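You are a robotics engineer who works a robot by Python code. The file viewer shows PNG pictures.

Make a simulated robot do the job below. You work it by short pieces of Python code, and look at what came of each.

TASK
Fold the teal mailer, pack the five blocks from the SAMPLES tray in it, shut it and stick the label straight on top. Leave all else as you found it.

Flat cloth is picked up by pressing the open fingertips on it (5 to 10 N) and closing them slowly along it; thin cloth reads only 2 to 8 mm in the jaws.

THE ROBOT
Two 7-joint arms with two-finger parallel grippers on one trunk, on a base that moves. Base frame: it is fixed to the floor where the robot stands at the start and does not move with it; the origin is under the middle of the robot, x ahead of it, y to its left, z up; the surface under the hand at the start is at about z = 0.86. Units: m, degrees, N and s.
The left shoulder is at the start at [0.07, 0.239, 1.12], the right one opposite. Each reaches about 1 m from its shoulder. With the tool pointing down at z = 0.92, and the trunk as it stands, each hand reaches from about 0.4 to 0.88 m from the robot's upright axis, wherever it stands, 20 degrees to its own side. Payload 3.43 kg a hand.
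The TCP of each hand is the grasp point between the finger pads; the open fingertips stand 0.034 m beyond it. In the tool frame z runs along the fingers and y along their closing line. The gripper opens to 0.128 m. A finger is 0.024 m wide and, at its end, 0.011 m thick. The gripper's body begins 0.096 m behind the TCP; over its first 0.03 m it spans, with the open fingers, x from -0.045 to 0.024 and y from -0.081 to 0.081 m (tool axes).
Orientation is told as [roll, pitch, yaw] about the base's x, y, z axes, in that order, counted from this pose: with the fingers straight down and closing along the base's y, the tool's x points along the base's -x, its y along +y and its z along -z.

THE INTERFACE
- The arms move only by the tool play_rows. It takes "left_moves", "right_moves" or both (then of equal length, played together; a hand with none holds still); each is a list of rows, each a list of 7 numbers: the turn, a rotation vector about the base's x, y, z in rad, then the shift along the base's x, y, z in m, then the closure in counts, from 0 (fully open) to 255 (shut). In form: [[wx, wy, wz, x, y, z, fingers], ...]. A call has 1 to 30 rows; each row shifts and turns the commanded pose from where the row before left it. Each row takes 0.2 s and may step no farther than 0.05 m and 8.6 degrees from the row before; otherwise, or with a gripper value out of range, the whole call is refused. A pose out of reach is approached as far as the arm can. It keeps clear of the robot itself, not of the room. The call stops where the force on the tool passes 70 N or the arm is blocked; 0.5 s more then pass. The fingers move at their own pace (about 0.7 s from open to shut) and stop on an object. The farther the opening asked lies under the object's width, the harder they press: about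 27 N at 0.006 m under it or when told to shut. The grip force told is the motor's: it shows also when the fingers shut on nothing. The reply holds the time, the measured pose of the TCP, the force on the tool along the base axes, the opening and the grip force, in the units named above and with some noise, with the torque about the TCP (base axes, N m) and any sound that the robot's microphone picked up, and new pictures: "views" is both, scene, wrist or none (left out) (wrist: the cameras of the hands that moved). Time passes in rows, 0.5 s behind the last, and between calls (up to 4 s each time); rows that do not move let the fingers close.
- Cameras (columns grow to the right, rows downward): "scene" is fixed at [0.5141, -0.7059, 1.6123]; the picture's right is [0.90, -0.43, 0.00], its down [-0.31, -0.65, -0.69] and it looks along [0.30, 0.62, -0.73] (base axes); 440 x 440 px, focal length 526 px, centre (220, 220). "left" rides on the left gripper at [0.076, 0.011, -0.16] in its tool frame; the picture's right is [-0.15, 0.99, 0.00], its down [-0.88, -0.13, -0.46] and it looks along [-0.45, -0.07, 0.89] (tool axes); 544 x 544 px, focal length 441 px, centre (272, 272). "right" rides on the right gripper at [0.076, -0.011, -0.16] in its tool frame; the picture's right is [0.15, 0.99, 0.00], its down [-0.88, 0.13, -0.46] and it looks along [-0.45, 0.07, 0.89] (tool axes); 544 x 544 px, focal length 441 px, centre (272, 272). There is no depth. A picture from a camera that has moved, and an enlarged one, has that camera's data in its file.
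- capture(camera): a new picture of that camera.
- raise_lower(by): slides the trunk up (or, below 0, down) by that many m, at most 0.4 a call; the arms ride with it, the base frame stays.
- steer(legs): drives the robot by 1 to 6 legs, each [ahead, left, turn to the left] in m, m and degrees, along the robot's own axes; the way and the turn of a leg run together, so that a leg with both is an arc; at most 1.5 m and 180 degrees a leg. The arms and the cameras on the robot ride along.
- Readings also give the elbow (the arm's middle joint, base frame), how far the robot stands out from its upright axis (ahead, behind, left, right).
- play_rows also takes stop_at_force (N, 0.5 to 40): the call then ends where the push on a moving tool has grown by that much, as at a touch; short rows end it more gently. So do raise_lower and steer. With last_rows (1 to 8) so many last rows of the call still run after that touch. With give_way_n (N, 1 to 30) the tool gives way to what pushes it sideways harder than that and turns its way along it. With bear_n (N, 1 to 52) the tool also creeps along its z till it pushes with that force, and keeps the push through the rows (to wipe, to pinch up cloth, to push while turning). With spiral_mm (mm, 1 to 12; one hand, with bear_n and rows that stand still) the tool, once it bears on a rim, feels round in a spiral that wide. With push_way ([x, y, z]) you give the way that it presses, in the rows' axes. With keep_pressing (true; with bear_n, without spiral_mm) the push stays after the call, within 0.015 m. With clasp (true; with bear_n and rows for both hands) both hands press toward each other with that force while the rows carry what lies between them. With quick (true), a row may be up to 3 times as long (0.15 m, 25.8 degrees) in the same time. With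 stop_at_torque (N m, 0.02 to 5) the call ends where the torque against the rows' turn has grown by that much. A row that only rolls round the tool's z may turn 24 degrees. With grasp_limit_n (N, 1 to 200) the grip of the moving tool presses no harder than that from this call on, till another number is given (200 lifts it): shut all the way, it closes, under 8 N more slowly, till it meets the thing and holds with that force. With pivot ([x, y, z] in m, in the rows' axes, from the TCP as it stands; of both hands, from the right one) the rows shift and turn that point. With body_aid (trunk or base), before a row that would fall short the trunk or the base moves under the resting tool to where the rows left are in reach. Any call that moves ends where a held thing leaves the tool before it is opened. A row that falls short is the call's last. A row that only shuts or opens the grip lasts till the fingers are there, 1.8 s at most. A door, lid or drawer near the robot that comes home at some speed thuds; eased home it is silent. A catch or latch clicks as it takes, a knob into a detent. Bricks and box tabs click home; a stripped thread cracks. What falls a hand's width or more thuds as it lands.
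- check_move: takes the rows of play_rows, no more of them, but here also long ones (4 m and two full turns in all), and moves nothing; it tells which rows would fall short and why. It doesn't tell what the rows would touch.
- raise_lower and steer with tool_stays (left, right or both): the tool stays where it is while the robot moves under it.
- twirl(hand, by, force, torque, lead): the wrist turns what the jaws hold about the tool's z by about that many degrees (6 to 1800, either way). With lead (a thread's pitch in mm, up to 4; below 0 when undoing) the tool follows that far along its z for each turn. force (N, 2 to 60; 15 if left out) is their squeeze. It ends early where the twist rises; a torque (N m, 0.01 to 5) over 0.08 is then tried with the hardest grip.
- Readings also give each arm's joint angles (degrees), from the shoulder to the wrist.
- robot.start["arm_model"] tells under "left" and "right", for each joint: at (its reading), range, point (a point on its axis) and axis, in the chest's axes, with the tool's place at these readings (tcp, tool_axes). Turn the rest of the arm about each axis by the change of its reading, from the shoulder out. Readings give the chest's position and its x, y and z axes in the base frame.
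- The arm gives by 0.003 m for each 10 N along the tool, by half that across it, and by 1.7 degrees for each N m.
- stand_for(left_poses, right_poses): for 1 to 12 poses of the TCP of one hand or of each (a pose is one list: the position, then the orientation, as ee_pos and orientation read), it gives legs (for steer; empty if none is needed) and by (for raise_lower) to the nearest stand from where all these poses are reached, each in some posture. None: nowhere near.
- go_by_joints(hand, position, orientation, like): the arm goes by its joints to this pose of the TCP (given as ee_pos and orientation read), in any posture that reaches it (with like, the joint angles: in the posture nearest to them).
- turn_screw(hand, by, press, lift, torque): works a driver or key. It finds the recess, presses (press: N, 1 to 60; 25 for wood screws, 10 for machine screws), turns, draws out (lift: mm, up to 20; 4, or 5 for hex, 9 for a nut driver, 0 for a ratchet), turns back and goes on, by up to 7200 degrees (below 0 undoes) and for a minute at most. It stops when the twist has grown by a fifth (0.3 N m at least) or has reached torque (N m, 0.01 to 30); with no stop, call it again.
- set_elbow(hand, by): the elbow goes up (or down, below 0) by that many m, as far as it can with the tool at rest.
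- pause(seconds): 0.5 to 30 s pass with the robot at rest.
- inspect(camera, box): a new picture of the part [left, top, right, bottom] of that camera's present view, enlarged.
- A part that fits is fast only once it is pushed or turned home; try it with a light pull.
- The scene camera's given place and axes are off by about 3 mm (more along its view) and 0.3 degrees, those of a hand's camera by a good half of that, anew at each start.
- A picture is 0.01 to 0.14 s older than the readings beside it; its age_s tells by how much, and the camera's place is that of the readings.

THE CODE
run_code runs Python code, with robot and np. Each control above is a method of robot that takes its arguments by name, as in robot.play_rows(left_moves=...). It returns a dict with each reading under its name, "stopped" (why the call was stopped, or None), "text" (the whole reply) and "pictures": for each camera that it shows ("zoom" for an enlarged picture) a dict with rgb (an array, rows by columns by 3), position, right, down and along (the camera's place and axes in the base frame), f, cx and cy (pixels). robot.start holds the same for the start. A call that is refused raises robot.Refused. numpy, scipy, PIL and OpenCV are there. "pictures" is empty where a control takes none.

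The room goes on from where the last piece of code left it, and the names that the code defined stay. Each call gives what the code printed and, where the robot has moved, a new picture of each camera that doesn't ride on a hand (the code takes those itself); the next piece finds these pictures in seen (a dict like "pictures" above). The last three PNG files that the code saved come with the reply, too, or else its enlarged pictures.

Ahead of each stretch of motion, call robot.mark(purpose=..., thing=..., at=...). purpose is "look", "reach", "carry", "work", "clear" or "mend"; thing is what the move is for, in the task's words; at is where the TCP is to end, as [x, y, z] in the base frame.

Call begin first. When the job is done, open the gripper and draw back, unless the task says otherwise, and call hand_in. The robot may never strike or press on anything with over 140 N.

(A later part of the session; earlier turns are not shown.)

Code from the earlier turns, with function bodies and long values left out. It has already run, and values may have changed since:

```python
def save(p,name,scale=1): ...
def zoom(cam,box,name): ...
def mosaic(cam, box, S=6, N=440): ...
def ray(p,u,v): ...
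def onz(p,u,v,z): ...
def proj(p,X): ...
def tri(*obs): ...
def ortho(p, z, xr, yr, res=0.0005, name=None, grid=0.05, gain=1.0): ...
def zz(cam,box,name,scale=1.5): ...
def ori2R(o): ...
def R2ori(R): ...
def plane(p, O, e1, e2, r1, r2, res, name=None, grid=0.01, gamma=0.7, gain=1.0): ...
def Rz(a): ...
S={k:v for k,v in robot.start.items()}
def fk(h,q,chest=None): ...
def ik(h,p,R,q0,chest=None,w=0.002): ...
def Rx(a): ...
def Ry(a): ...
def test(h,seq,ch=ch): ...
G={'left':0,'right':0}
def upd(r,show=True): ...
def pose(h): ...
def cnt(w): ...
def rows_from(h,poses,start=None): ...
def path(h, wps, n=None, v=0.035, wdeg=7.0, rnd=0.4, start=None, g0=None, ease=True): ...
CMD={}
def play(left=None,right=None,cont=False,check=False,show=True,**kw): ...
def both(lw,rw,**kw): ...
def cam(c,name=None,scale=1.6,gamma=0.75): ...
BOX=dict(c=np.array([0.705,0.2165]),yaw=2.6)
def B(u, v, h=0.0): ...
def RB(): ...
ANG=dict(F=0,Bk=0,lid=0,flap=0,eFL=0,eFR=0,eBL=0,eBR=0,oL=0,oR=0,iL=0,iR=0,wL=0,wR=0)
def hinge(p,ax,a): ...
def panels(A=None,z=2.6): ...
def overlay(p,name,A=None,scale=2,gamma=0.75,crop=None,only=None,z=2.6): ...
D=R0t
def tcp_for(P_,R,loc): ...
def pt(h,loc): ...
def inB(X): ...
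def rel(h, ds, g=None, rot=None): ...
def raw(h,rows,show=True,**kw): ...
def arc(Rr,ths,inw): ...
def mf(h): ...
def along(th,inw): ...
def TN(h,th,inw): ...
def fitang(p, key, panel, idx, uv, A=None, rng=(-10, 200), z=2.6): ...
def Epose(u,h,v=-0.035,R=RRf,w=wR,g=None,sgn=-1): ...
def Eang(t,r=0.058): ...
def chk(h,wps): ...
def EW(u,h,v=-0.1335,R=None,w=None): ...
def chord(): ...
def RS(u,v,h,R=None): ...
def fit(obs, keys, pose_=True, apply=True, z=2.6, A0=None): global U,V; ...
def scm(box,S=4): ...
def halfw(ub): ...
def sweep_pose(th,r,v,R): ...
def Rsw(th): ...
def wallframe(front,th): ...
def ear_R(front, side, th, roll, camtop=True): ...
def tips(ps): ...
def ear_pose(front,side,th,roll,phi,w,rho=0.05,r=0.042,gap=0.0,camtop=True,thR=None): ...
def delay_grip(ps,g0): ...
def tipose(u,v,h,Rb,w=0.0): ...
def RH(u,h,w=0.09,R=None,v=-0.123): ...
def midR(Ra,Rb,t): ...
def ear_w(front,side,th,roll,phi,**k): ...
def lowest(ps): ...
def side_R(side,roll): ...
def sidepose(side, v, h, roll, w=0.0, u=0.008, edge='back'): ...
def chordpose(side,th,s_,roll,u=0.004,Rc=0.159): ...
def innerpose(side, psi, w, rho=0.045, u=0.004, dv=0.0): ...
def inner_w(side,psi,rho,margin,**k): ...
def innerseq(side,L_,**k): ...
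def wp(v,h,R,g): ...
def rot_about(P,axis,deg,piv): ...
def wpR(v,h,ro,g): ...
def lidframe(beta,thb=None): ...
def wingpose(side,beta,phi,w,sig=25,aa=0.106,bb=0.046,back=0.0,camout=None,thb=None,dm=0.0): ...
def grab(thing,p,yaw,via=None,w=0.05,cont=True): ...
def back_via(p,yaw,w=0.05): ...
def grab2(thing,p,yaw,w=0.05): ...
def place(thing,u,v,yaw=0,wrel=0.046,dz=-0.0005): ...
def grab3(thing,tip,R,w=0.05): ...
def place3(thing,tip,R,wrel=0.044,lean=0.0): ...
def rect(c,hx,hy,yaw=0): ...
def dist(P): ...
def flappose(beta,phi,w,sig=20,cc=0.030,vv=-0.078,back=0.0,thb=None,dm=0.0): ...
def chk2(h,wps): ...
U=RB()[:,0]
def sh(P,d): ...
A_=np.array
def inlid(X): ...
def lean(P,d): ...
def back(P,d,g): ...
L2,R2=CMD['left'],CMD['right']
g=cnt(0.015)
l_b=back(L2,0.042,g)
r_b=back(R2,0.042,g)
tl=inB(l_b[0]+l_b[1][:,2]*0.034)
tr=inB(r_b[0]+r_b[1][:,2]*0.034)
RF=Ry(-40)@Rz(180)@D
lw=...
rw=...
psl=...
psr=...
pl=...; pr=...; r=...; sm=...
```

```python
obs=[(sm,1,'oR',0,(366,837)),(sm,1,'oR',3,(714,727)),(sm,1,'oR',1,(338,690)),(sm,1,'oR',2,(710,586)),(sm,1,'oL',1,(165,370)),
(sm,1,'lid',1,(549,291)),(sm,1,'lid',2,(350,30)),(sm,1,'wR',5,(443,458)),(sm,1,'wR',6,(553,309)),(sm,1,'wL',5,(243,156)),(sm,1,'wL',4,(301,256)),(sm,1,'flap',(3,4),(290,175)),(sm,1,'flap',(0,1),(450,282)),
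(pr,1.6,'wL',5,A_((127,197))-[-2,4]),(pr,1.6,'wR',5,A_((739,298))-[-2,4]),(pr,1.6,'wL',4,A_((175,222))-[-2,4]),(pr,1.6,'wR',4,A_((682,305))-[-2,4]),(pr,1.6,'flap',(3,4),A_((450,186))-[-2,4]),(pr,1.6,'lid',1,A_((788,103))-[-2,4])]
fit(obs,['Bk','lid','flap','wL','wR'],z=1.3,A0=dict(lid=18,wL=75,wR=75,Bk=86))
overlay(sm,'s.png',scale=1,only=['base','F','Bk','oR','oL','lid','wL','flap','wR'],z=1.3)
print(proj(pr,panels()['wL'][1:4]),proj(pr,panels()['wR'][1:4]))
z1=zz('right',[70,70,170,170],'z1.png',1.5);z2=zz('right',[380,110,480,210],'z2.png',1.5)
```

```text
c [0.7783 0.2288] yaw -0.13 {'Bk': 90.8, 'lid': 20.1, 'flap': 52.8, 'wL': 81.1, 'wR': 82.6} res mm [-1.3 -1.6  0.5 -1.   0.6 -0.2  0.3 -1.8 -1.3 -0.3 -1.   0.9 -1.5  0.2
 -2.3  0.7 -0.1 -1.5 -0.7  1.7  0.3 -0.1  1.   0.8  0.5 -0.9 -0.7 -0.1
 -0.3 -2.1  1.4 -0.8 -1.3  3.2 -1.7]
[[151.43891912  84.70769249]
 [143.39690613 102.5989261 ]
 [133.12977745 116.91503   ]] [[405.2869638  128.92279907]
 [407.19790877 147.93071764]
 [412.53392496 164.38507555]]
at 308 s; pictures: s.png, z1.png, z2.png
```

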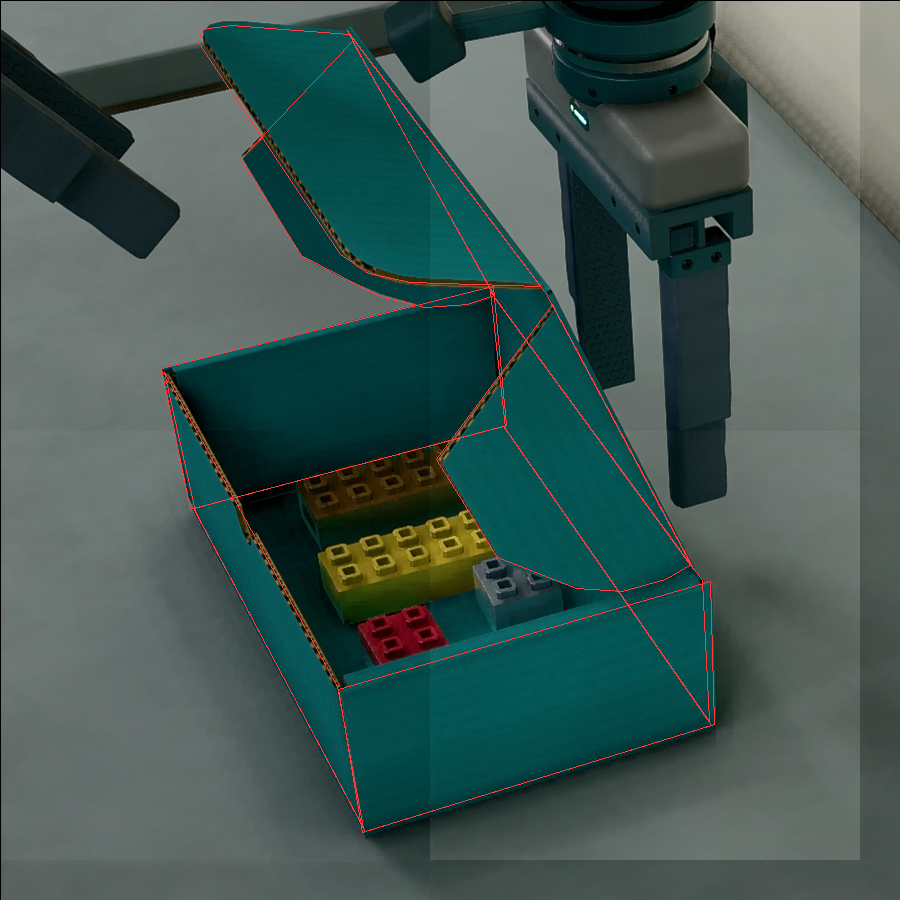

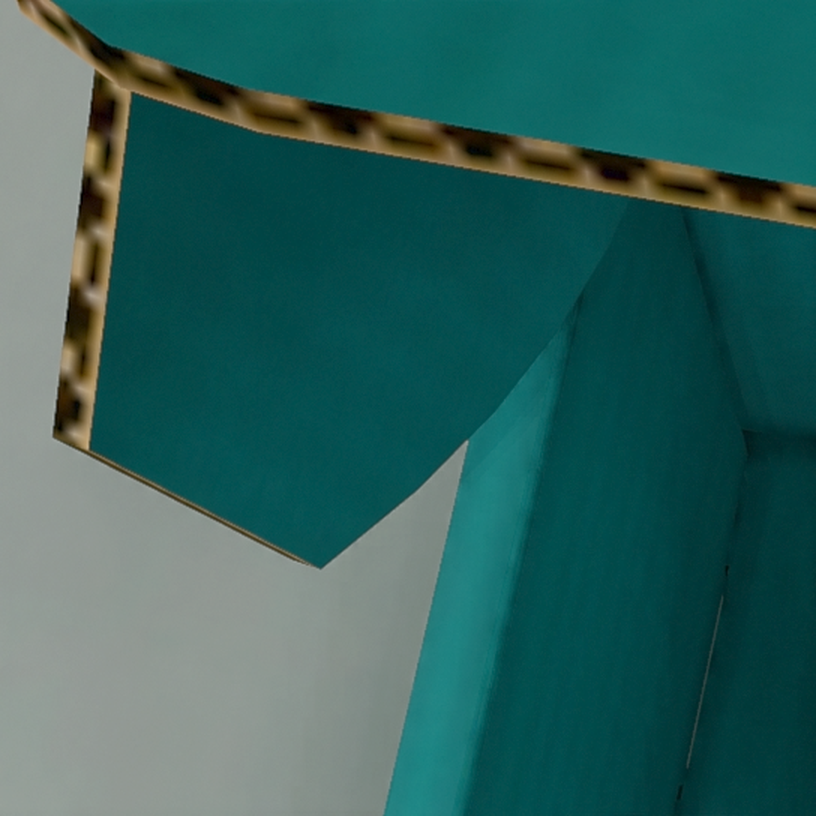

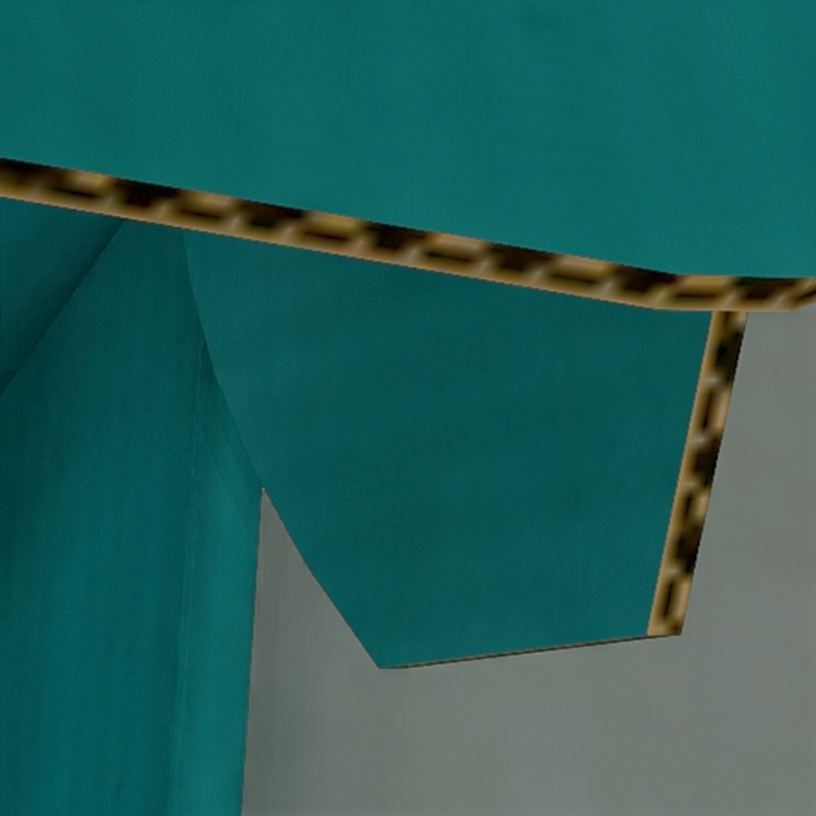

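```python
H0=np.array([0.0800,0,0.0788])
def tuck(beta,phi,pitch=45,c=0.058,v=-0.05,w=0.03,lift=0.0):
    b=np.radians(beta);p=np.radians(beta+phi)
    K=H0+0.156*np.array([-np.sin(b),0,np.cos(b)]);d=np.array([-np.sin(p),0,np.cos(p)]);m=np.array([-np.cos(p),0,-np.sin(p)])
    Rb=Ry(-pitch)@Rz(180)@D;xu=Rb[:,0]   # xu: toward the upper edge of the tips
    if xu@m<0: C=K+d*c-m*(0.0013+lift)+xu*0.012
    else: C=K+d*(c-0.024)-m*(0.0013+lift)-xu*0.012
    return tipose(C[0],v,C[2],Rb,w)
def flaptip(beta,phi):
    b=np.radians(beta);p=np.radians(beta+phi);return np.round((H0+0.156*np.array([-np.sin(b),0,np.cos(b)])+0.072*np.array([-np.sin(p),0,np.cos(p)]))[[0,2]]*1000)
seq=[(21,56),(21.5,63),(22,71),(23.5,79),(26,87),(29.5,94),(34,100),(39,104.5),(44,108),(49,110.5),(53,112),(55,112.5)]
t0=tuck(21,53,lift=0.012)
app=path('right',[tipose(-0.075,-0.04,0.285,Ry(-45)@Rz(180)@D,0.035),t0],v=0.028)
psr=app+[tuck(21,53,lift=0.003)]+[tuck(*s_) for s_ in seq]
ls=tipose(0.094,-0.015,0.062,D,0.09)
psl=path('left',[ls],n=5)
for p in psr: print(np.round(inB(p[0]+p[1][:,2]*0.034)*1000),end=' ')
print([flaptip(*s_).tolist() for s_ in seq+[(60,112),(65,111),(71,108)]])
r=play(left=psl,right=psr,check=True)
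_,_,ptsL=fk('left',ik('left',ls[0],ls[1],np.array(S['left_joint angles']))[0]);e,w_=ptsL[3],ptsL[5]
def segd(X): t=np.clip((X-e)@(w_-e)/((w_-e)@(w_-e)),0,1);return np.linalg.norm(X-e-t*(w_-e))
print([round(min(segd(p[0]+p[1]@np.array([x,y,z])) for x,y,z in [(x,y,z) for x in(-.045,.024) for y in(-.081,.081) for z in(-.096,-.14)]+[(0.1,-0.03,-0.16),(0.1,0.01,-0.16),(0,0,-0.24)]),3) for p in psr])
```

```text
[-96. -10. 246.] [-86. -25. 266.] [-68. -39. 279.] [-44. -46. 272.] [-28. -49. 265.] [-20. -50. 262.] [-22. -50. 253.] [-24. -50. 247.] [-26. -50. 239.] [-28. -50. 230.] [-31. -50. 219.] [-34. -50. 206.] [-37. -50. 192.] [-41. -50. 177.] [-48. -50. 165.] [-54. -50. 153.] [-59. -50. 141.] [-63. -50. 132.] [-65. -50. 127.] [[-46.0, 241.0], [-49.0, 231.0], [-50.0, 220.0], [-52.0, 206.0], [-55.0, 191.0], [-57.0, 175.0], [-59.0, 158.0], [-61.0, 142.0], [-62.0, 127.0], [-63.0, 114.0], [-63.0, 103.0], [-63.0, 98.0], [-65.0, 86.0], [-66.0, 73.0], [-69.0, 58.0]]
CHECK 19 rows: every row is in reach
[np.float64(0.076), np.float64(0.092), np.float64(0.1), np.float64(0.09), np.float64(0.081), np.float64(0.076), np.float64(0.073), np.float64(0.071), np.float64(0.07), np.float64(0.069), np.float64(0.07), np.float64(0.073), np.float64(0.078), np.float64(0.086), np.float64(0.096), np.float64(0.105), np.float64(0.112), np.float64(0.118), np.float64(0.121)]
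at 308 s; pictures: scene
```

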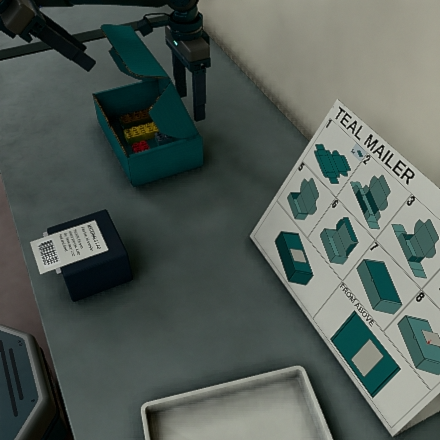

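```python
vR=-0.058
app=path('right',[tipose(-0.075,-0.045,0.285,Ry(-45)@Rz(180)@D,0.035),tuck(21,53,lift=0.012,v=vR)],v=0.028)
psr=app+[tuck(21,53,lift=0.003,v=vR)]+[tuck(*s_,v=vR) for s_ in seq]
ls=tipose(0.094,-0.012,0.062,D,0.11)
psl=path('left',[ls],n=5)
r=play(left=psl,right=psr,check=True)
if 'every row' in r['text']:
    robot.mark(purpose='work',thing='teal mailer: fold the tuck flap under and lower the lid',at=psr[-1][0].round(3).tolist())
    r=play(left=psl,right=psr)
    ANG.update(wL=88,wR=88,lid=55,flap=112,Bk=89.5)
    pr=cam('right');overlay(pr,'r.png',scale=1.6,only=['base','F','Bk','oR','oL','lid','flap','wR','wL'],z=1.3)
    sm=scm([60,20,240,200],S=5);overlay(sm,'s.png',scale=1,only=['base','F','Bk','oR','lid','wL','flap','wR'],z=1.3)
```

```text
CHECK 19 rows: every row is in reach
t 312.5 stopped: None | left joints allow a turn about the tool's z of: [210.0, -130.0] / right joints allow a turn about the tool's z of: [100.0, -320.0]
  L [0.872, 0.216, 0.9561] [-0.1, 0.2, 0.3] F [-0.5, 0.1, 0.4] M [0.03, 0.0, -0.04] w 0.1096 g 0.1 elb [0.59, 0.41, 1.19] q [83, 4, -78, 45, 77, -93, 40]
  R [0.6909, 0.172, 1.0107] [0.1, 45.2, -179.9] F [0.0, -0.3, 0.4] M [-0.03, 0.01, 0.01] w 0.0311 g 0.1 elb [0.57, -0.11, 1.35] q [109, 10, -119, 122, -131, 79, 124]
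at 312 s; pictures: scene, r.png, s.png
```

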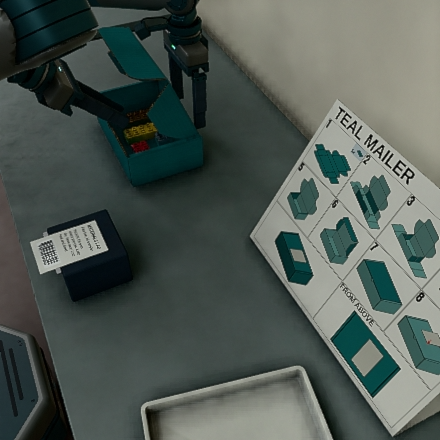

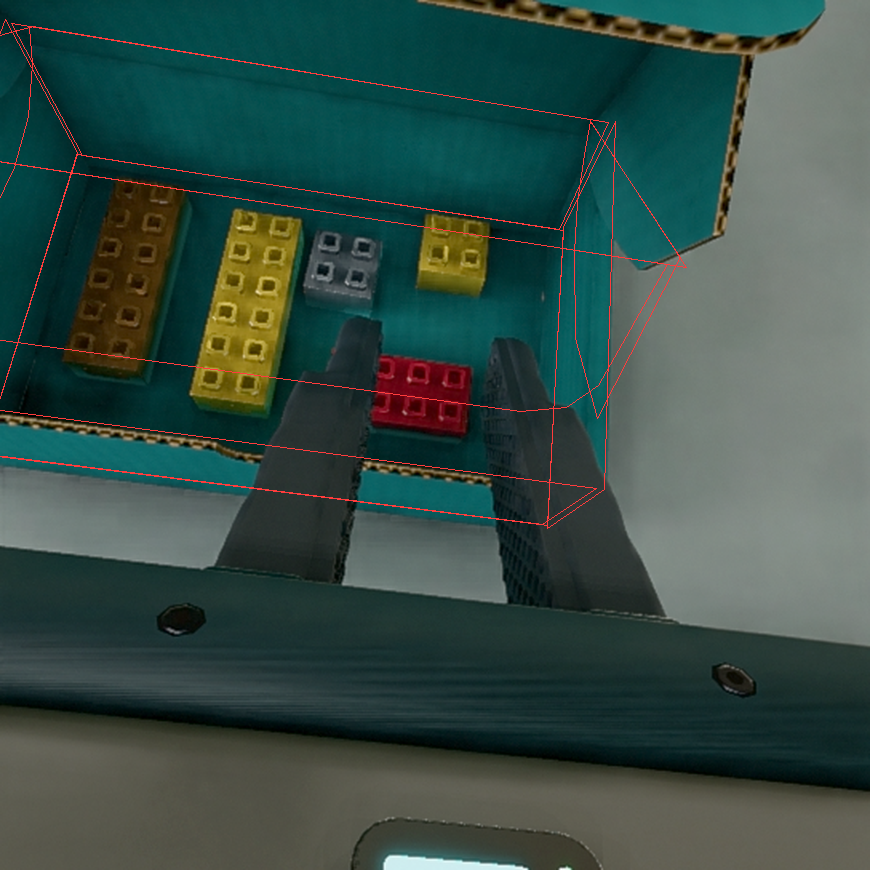

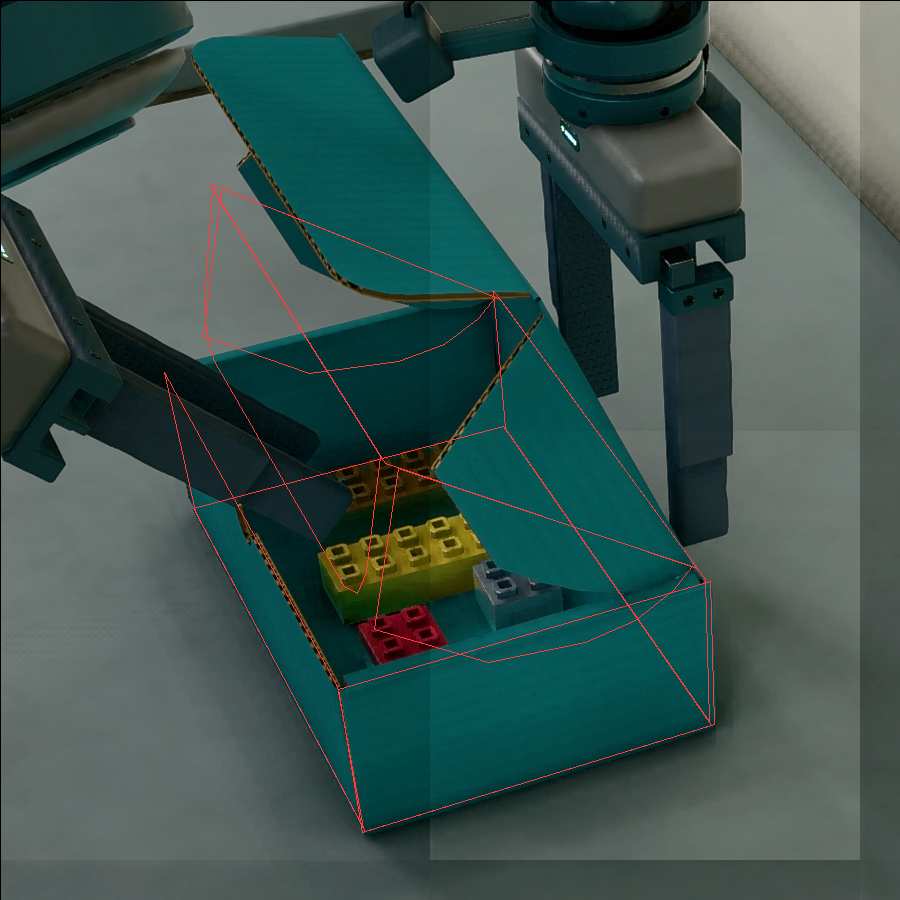

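```python
obs=[(sm,1,'oR',0,(366,837)),(sm,1,'oR',3,(714,727)),(sm,1,'oR',1,(338,690)),(sm,1,'oR',2,(710,586)),
(sm,1,'lid',1,(537,299)),(sm,1,'lid',2,(341,37)),(sm,1,'wR',5,(434,472)),(sm,1,'wR',6,(541,316)),(sm,1,'wL',5,(238,167)),(sm,1,'wL',4,(300,264)),(sm,1,'flap',(3,4),(270,180)),(sm,1,'flap',(0,1),(450,298)),
(pr,1.6,'wR',5,A_((722,234))-[-2,4]),(pr,1.6,'wR',4,A_((641,269))-[-2,4]),(pr,1.6,'flap',(3,4),A_((600,20))-[-2,4])]
fit(obs,['Bk','lid','flap','wL','wR'],z=1.3,A0=dict(lid=22,wL=82,wR=82,Bk=90,flap=56))
UL=0.029
def lidtip(beta,u=UL,v=0.015,w=0.11,gap=0.0):
    b=np.radians(beta);h=H0[2]+(H0[0]-u)/np.tan(b)+(0.0013+gap)/np.sin(b)
    return tipose(u+0.012,v,h,D,w)
RP=Ry(-45)@Rz(180)@D
rw=[tipose(-0.106,-0.045,0.105,RP,0.045),tipose(-0.103,-0.035,0.064,RP,0.06),tipose(-0.092,-0.035,0.058,RP,0.06)]
psr=path('right',rw,v=0.022,rnd=0.3)
lw=[tipose(0.098,0.0,0.12,D,0.11),tipose(0.058,0.015,0.205,D,0.11),tipose(0.044,0.015,0.205,D,0.11)]
psl=path('left',lw,v=0.03)
n=max(len(psl),len(psr));psl=path('left',lw,n=n,rnd=0.3);psr=path('right',rw,n=n,rnd=0.3)
print(n,[np.round(inB(lidtip(b)[0]+np.array([0,0,-0.034]))*1000).tolist() for b in(23,30,40,50,60,72,89)])
r=play(left=psl+[lidtip(b) for b in (24,27,31,36,43,50)],right=psr,check=True)
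```

```text
c [0.7783 0.2274] yaw -0.40 {'Bk': 91.1, 'lid': 21.4, 'flap': 55.5, 'wL': 81.1, 'wR': 82.5} res mm [-1.5 -0.7  0.6  0.2  0.3  0.6  0.5 -0.7 -0.4  1.2 -0.6  0.1 -1.4 -0.5
  0.7 -0.9  0.1  0.6  0.6 -0.8  1.6  0.4 -0.2 -0.9  1.  -0.9 -0.9]
8 [[41.0, 15.0, 202.0], [41.0, 15.0, 170.0], [41.0, 15.0, 142.0], [41.0, 15.0, 123.0], [41.0, 15.0, 110.0], [41.0, 15.0, 97.0], [41.0, 15.0, 81.0]]
CHECK 14 rows: every row is in reach
at 312 s; pictures: scene
```

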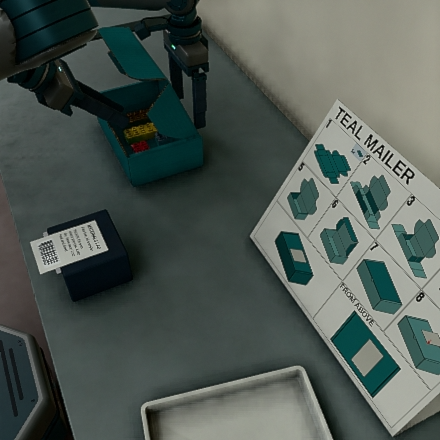

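```python
z1=zz('right',[340,60,430,150],'z1.png',1.7)
z2=zz('scene',[150,110,210,170],'z2.png',2.0)
z3=zz('scene',[115,55,175,115],'z3.png',2.0)
print(inB(pr['position']))
```

```text
[-0.14658242 -0.04606982  0.3154    ]
at 312 s; pictures: z1.png, z2.png, z3.png
```

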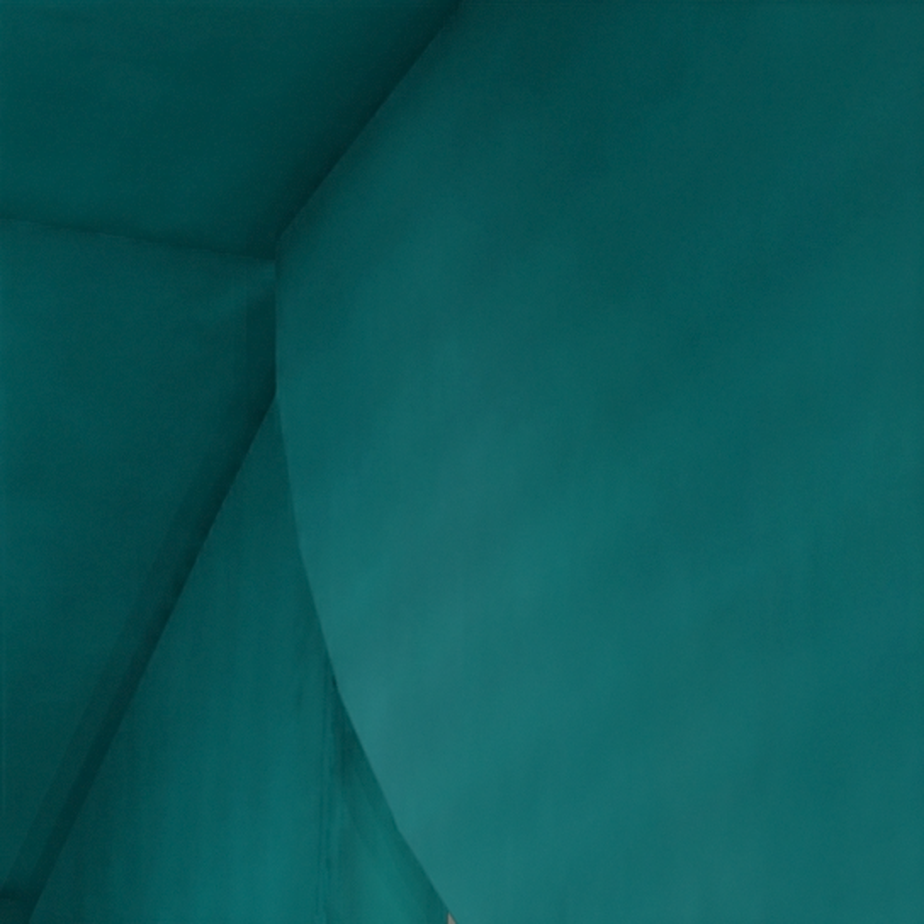

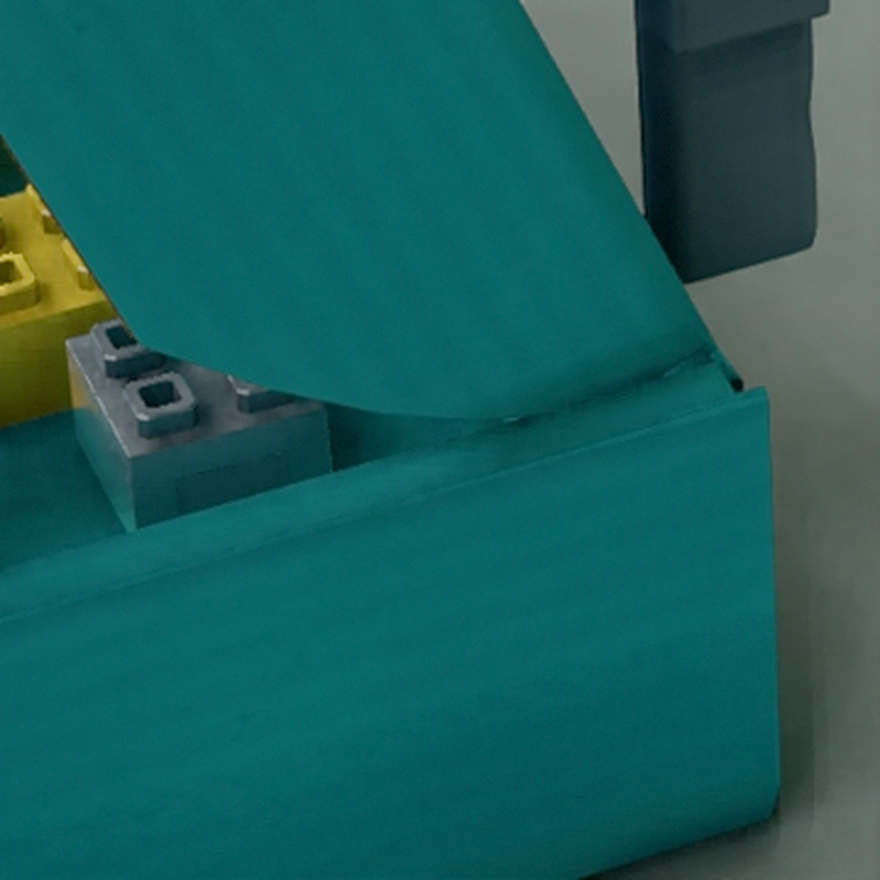

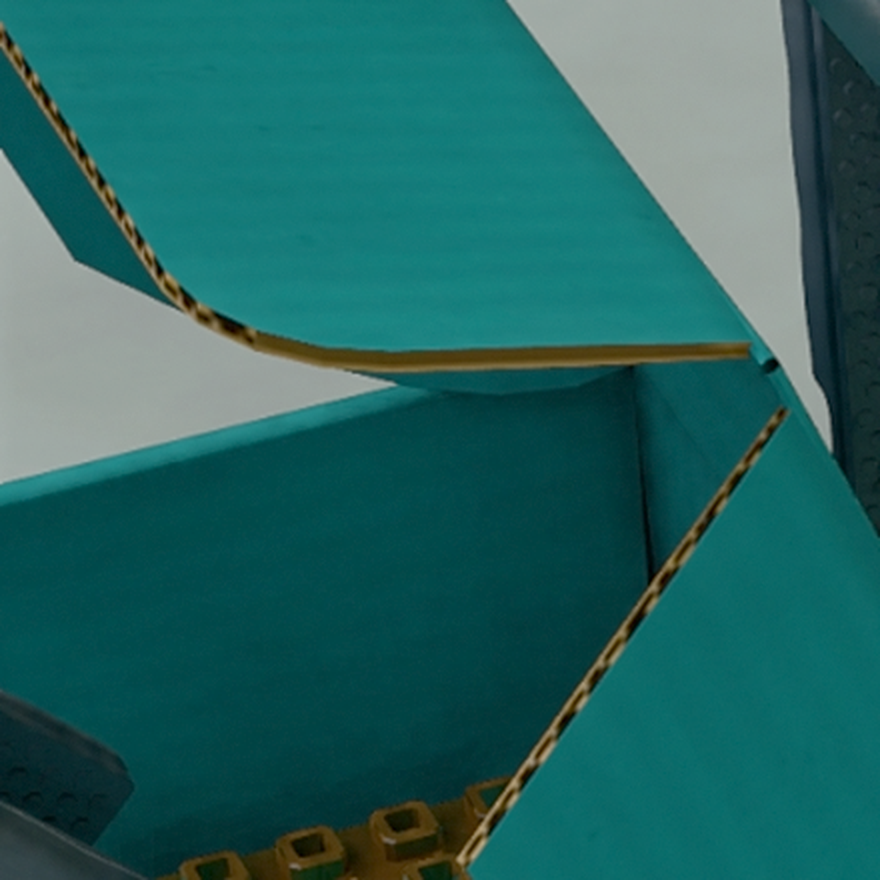

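```python
BOX['c']=np.array([0.7783,0.228]);BOX['yaw']=-0.3;U=RB()[:,0];V=RB()[:,1];ANG.update(Bk=90.5,lid=22)
bt=22.5
gL=wingpose(1,bt,82,0.03,aa=0.105,bb=0.045);gR=wingpose(-1,bt,83,0.03,aa=0.105,bb=0.045)
pL_=wingpose(1,bt,82,0.032,aa=0.105,bb=0.045,back=0.05);pR_=wingpose(-1,bt,83,0.032,aa=0.105,bb=0.045,back=0.05)
lw=[tipose(0.104,0.02,0.115,D,0.08),tipose(0.095,0.17,0.15,Ry(-8)@D,0.035),tipose(-0.03,0.195,0.20,Ry(-42)@Rz(-4)@D,0.032),(pL_[0]+np.array([-0.012,0.002,0.006]),pL_[1],pL_[2]),wingpose(1,bt,82,0.032,aa=0.105,bb=0.045,back=0.03)]
rw=[(tcp_for(B(-0.07,-0.11,0.175),pR_[1],[0,0,0.034]),pR_[1],cnt(0.032)),pR_,wingpose(-1,bt,83,0.032,aa=0.105,bb=0.045,back=0.036)]
lw[-1]=wingpose(1,bt,82,0.032,aa=0.105,bb=0.045,back=0.036)
psl=path('left',lw,v=0.036,wdeg=7.5,rnd=0.35);psr=path('right',rw,n=8,rnd=0.35)
psr=[(pose('right')[0],pose('right')[1],G['right'])]*(len(psl)-8)+psr
for a_,b_ in zip(psl,psr): print(np.round(inB(a_[0]+a_[1][:,2]*0.034)*1000),np.round(inB(b_[0]+b_[1][:,2]*0.034)*1000))
r=play(left=psl,right=psr,check=True)
for side,h in((1,'left'),(-1,'right')):
    chk2(h,(lw[1:] if side==1 else rw)+[wingpose(side,be,ph,0,aa=0.105,bb=0.045,back=bk) for be,ph,bk in[(22.5,83,0),(22.5,94,0),(35,94,0),(45,94,0),(54,92,0),(54,90,0.042)]])
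```

```text
[97. -2. 79.] [-63. -56. 127.]
[102.  18. 108.] [-63. -56. 127.]
[102.  50. 122.] [-63. -56. 127.]
[100.  85. 130.] [-63. -56. 127.]
[ 98. 119. 138.] [-63. -56. 127.]
[ 90. 152. 148.] [-63. -56. 127.]
[ 68. 173. 159.] [-64. -64. 134.]
[ 42. 181. 170.] [-66. -77. 146.]
[ 15. 186. 181.] [-67. -91. 158.]
[-13. 192. 193.] [ -69. -104.  170.]
[-36. 175. 199.] [ -60. -114.  181.]
[-47. 140. 199.] [ -45. -121.  190.]
[-39. 125. 190.] [ -34. -123.  187.]
[-29. 123. 183.] [ -29. -122.  183.]
CHECK 14 rows: every row is in reach
left 10 every row is in reach
right 9 every row is in reach
at 312 s; pictures: scene
```

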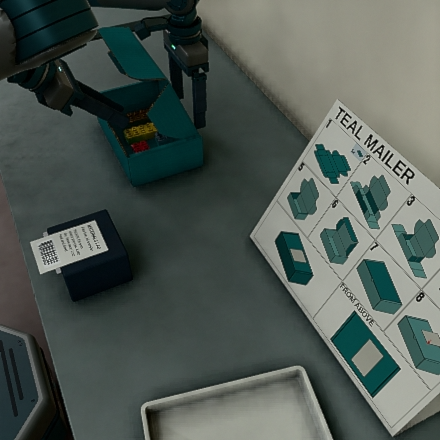

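```python
def W(side,be,ph,w=0.0,back=0.0): return wingpose(side,be,ph,w,aa=0.105,bb=0.045,back=back)
lw[-1]=gL;rw[-1]=gR
psl=path('left',lw,v=0.036,wdeg=7.5,rnd=0.35);psr=path('right',rw,n=9,rnd=0.35)
psr=[(pose('right')[0],pose('right')[1],G['right'])]*(len(psl)-9)+psr
psl+=[gL,gL,(gL[0],gL[1],255)];psr+=[gR,gR,(gR[0],gR[1],255)]
r=play(left=psl,right=psr,check=True)
if 'every row' in r['text']:
    robot.mark(purpose='mend',thing='teal mailer: lid wings that rode up onto the rims',at=gR[0].round(3).tolist())
    r=play(left=psl,right=psr)
    ok=all(0.001<S[h+'_opening']<0.004 for h in('left','right'))
    if ok:
        sq=[(22.2,87),(22.5,93),(25,95),(30,95),(37,95),(44,94),(50,93),(53,91.5),(54,90.5)]
        robot.mark(purpose='work',thing='teal mailer: lean the lid, wings inside the side walls',at=W(-1,54,90.5)[0].round(3).tolist())
        r=play(left=[W(1,*s_) for s_ in sq],right=[W(-1,*s_) for s_ in sq],cont=True)
        ANG.update(lid=53.5,wL=90,wR=90)
    pr=cam('right');overlay(pr,'r.png',scale=1.6,only=['base','F','Bk','oR','oL','lid','flap','wR','wL'],z=1.3)
    pl=cam('left');overlay(pl,'l.png',scale=1.6,only=['base','F','Bk','oL','oR','lid','flap','wL','wR'],z=1.3)
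    sm=scm([60,20,240,200],S=5);overlay(sm,'s.png',scale=1,only=['base','F','Bk','oR','lid','wL','flap','wR'],z=1.3)
```

```text
CHECK 18 rows: every row is in reach
t 316.6 stopped: None | left joints allow a turn about the tool's z of: [290.0, -190.0] / right joints allow a turn about the tool's z of: [120.0, -300.0]
  L [0.7523, 0.3516, 1.0393] [4.9, -47.0, -11.3] F [0.1, -2.9, 0.3] M [-0.08, 0.02, -0.19] w 0.0021 g 26.9 elb [0.48, 0.69, 1.17] q [78, 45, -80, 126, 38, -83, 71]
  R [0.7492, 0.1065, 1.0404] [3.9, 47.2, -170.8] F [0.1, 2.8, 0.4] M [-0.08, 0.06, 0.22] w 0.0019 g 27.4 elb [0.55, -0.2, 1.37] q [113, 21, -124, 121, -135, 68, 110]
t 319.1 stopped: None | left joints allow a turn about the tool's z of: [310.0, -170.0] / right joints allow a turn about the tool's z of: [20.0, -320.0]
  L [0.7106, 0.3436, 0.9719] [-2.0, -79.0, 1.8] F [0.7, -0.7, 4.7] M [0.06, 0.1, -0.07] w 0.0021 g 26.9 elb [0.45, 0.68, 1.07] q [61, 43, -96, 131, -22, -90, 96]
  R [0.7083, 0.1156, 0.9713] [-3.1, 78.8, 176.0] F [-0.2, 0.6, -0.7] M [-0.07, -0.36, 0.14] w 0.0019 g 27.1 elb [0.58, -0.04, 1.3] q [103, -2, -147, 124, -164, 105, 155]
at 319 s; pictures: scene, r.png, l.png, s.png
```

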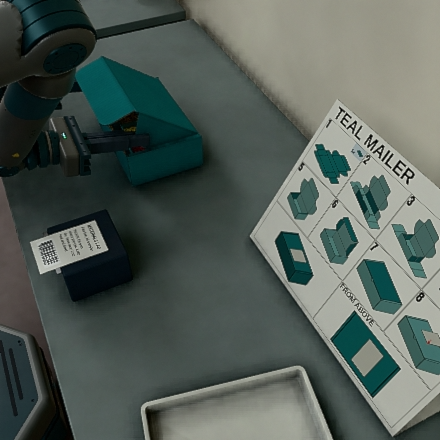

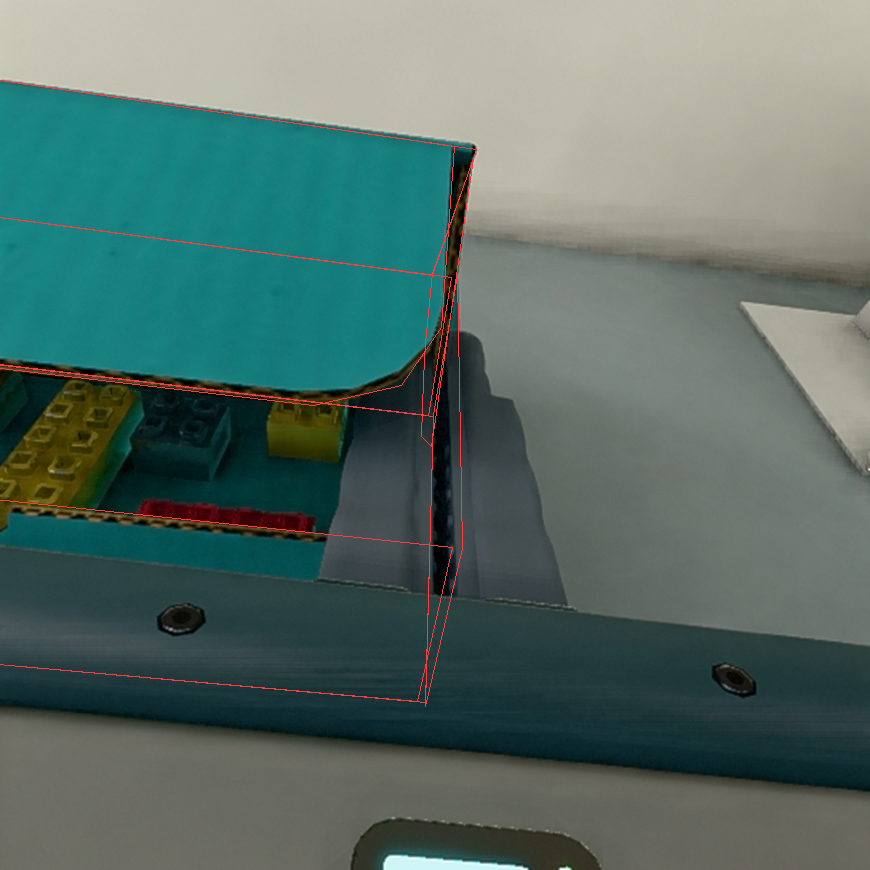

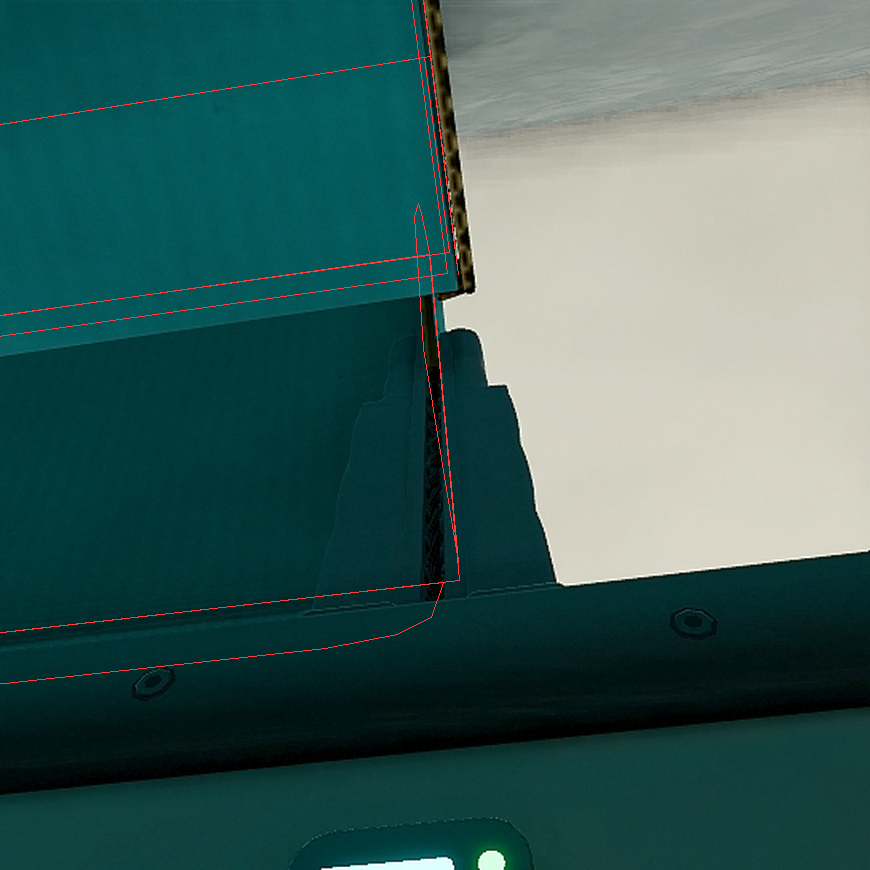

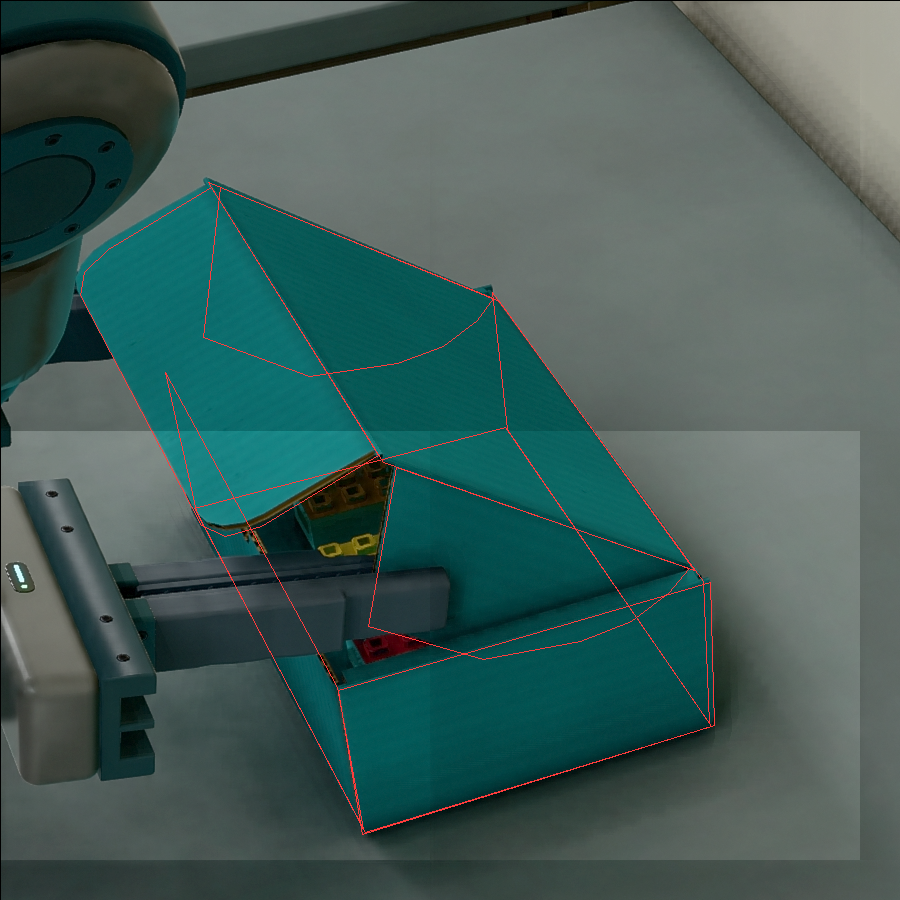

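```python
L2=CMD['left'];g=cnt(0.015)
l_b=back(L2,0.042,g);tl=inB(l_b[0]+l_b[1][:,2]*0.034)
lt=lidtip(53.5,v=0.02,gap=0.001)
lw=[l_b,tipose(tl[0]+0.002,0.168,tl[2]+0.008,Ry(-72)@D,0.015),tipose(-0.03,0.18,0.16,Ry(-48)@D,0.025),tipose(0.035,0.13,0.185,Ry(-14)@D,0.06),tipose(0.043,0.03,0.16,D,0.11),lt]
psl=[(L2[0],L2[1],g),back(L2,0.018,g),back(L2,0.038,g)]+path('left',lw,start=back(L2,0.038,g)[:2],g0=g,v=0.032,wdeg=7.8,rnd=0.3)
print([np.round(inB(p[0]+p[1][:,2]*0.034)*1000).tolist() for p in psl])
r=play(left=psl,cont=True,check=True)
if 'every row' in r['text']:
    robot.mark(purpose='reach',thing='teal mailer: top of the lid, to hold it down',at=lt[0].round(3).tolist())
    r=play(left=psl,cont=True)
    print(inB(pt('left',[0.012,0,0.034])))
    pl=cam('left');overlay(pl,'l.png',scale=1.6,only=['base','F','Bk','oL','oR','lid','flap','wL','wR'],z=1.3)
    sm=scm([60,20,240,200],S=5);overlay(sm,'s.png',scale=1,only=['base','F','Bk','oR','lid','wL','flap','wR'],z=1.3)
```

```text
[[-33.0, 115.0, 104.0], [-50.0, 115.0, 108.0], [-70.0, 114.0, 111.0], [-73.0, 128.0, 114.0], [-72.0, 158.0, 119.0], [-60.0, 171.0, 130.0], [-47.0, 175.0, 143.0], [-33.0, 177.0, 155.0], [-19.0, 172.0, 163.0], [-4.0, 161.0, 168.0], [10.0, 150.0, 174.0], [25.0, 138.0, 180.0], [35.0, 114.0, 180.0], [39.0, 84.0, 173.0], [41.0, 54.0, 166.0], [43.0, 28.0, 151.0], [42.0, 23.0, 130.0], [41.0, 20.0, 119.0]]
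CHECK 18 rows: every row is in reach
t 324.4 stopped: None | left joints allow a turn about the tool's z of: [220.0, -120.0]
  L [0.8183, 0.2479, 1.0124] [0.2, -0.1, -0.4] F [0.4, 0.6, -0.4] M [-0.02, -0.01, 0.05] w 0.1098 g 0.0 elb [0.58, 0.49, 1.22] q [89, 16, -84, 68, 86, -95, 52]
  R [0.7114, 0.1149, 0.9712] [-2.8, 78.3, 176.2] F [-0.1, 0.8, 2.5] M [-0.12, -0.1, 0.06] w 0.0019 g 26.8 elb [0.58, -0.04, 1.3] q [103, -2, -147, 125, -164, 105, 154]
[0.02795484 0.02024869 0.11887931]
at 324 s; pictures: scene, l.png, s.png
```

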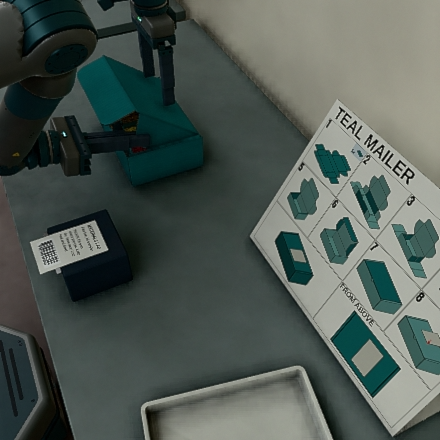

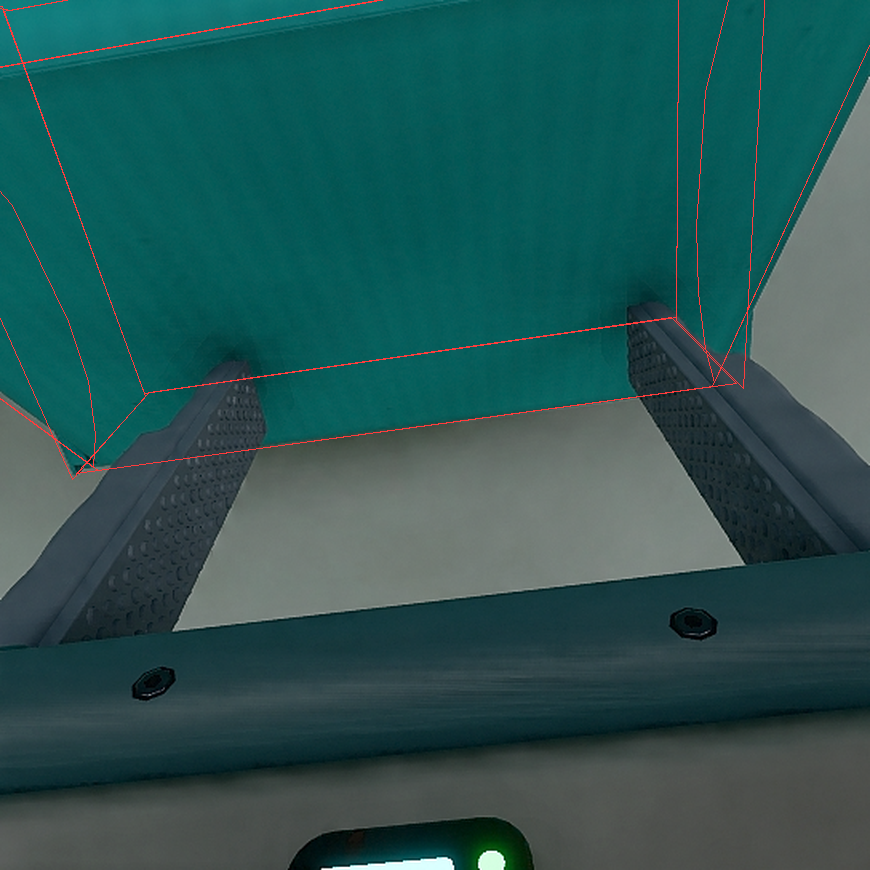

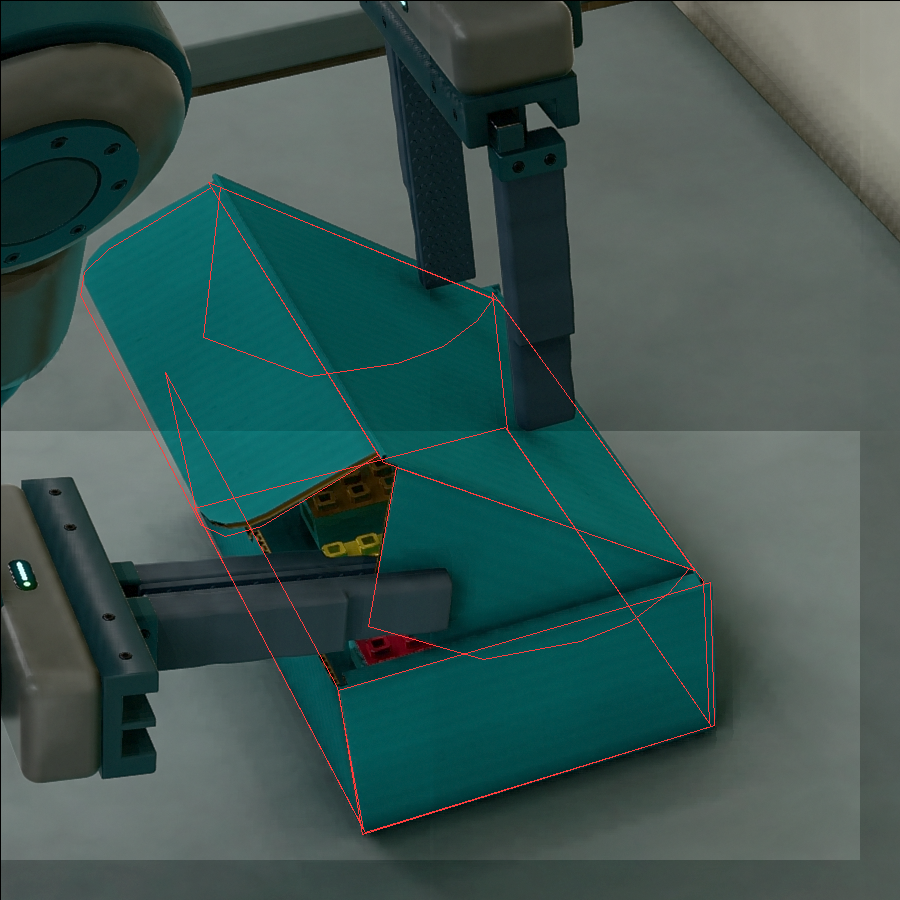

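```python
H0=np.array([0.0800,0,0.0788])
R2=CMD['right'];g=cnt(0.015)
r_b=back(R2,0.042,g);tr=inB(r_b[0]+r_b[1][:,2]*0.034)
_,_,ptsL=fk('left',np.array(S['left_joint angles']));e,w_=ptsL[3],ptsL[5]
camL=pt('left',[0.076,0.011,-0.16])
def clr(p):
    X=[p[0]+p[1]@np.array(q) for q in [(x,y,z) for x in(-.045,.024) for y in(-.081,.081) for z in(-.096,-.14)]+[(0.1,-0.03,-0.16),(0.1,0.01,-0.16),(0,0,-0.24)]]
    return round(min(segd(x) for x in X),3),round(min(np.linalg.norm(x-camL) for x in X),3)
vR=-0.03;kw=dict(c=0.069,v=vR,w=0.05)
rw=[r_b,tipose(tr[0]-0.002,-0.165,tr[2]+0.008,Ry(-74)@Rz(180)@D,0.015),tipose(-0.105,-0.16,0.195,Ry(-54)@Rz(180)@D,0.025),tipose(-0.108,-0.04,0.195,RP,0.05),tuck(52,54,lift=0.004,**kw)]
psr=[(R2[0],R2[1],g),back(R2,0.018,g),back(R2,0.038,g)]+path('right',rw,start=back(R2,0.038,g)[:2],g0=g,v=0.03,wdeg=7.5,rnd=0.3)
psr+=[tuck(52,ph,**kw) for ph in (60,69,79,89,98,105,109,111)]
for p in psr: print(np.round(inB(p[0]+p[1][:,2]*0.034)*1000),clr(p))
r=play(right=psr,cont=True,check=True)
```

```text
[ -33. -115.  104.] (np.float64(0.283), np.float64(0.209))
[ -50. -115.  108.] (np.float64(0.292), np.float64(0.217))
[ -70. -114.  111.] (np.float64(0.299), np.float64(0.227))
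[ -74. -126.  114.] (np.float64(0.303), np.float64(0.23))
[ -76. -154.  119.] (np.float64(0.31), np.float64(0.234))
[ -83. -164.  139.] (np.float64(0.295), np.float64(0.222))
[ -92. -162.  163.] (np.float64(0.274), np.float64(0.207))
[-102. -156.  187.] (np.float64(0.254), np.float64(0.194))
[-106. -131.  195.] (np.float64(0.229), np.float64(0.177))
[-106. -102.  195.] (np.float64(0.207), np.float64(0.163))
[-107.  -73.  195.] (np.float64(0.185), np.float64(0.153))
[-108.  -44.  194.] (np.float64(0.164), np.float64(0.147))
[-104.  -34.  179.] (np.float64(0.163), np.float64(0.146))
[-102.  -30.  169.] (np.float64(0.159), np.float64(0.146))
[-99. -30. 159.] (np.float64(0.158), np.float64(0.143))
[-94. -30. 149.] (np.float64(0.156), np.float64(0.135))
[-87. -30. 139.] (np.float64(0.153), np.float64(0.126))
[-81. -30. 132.] (np.float64(0.15), np.float64(0.118))
[-75. -30. 128.] (np.float64(0.148), np.float64(0.112))
[-70. -30. 125.] (np.float64(0.145), np.float64(0.107))
[-67. -30. 124.] (np.float64(0.144), np.float64(0.104))
[-66. -30. 124.] (np.float64(0.143), np.float64(0.102))
CHECK 22 rows: every row is in reach
at 324 s; pictures: scene
```

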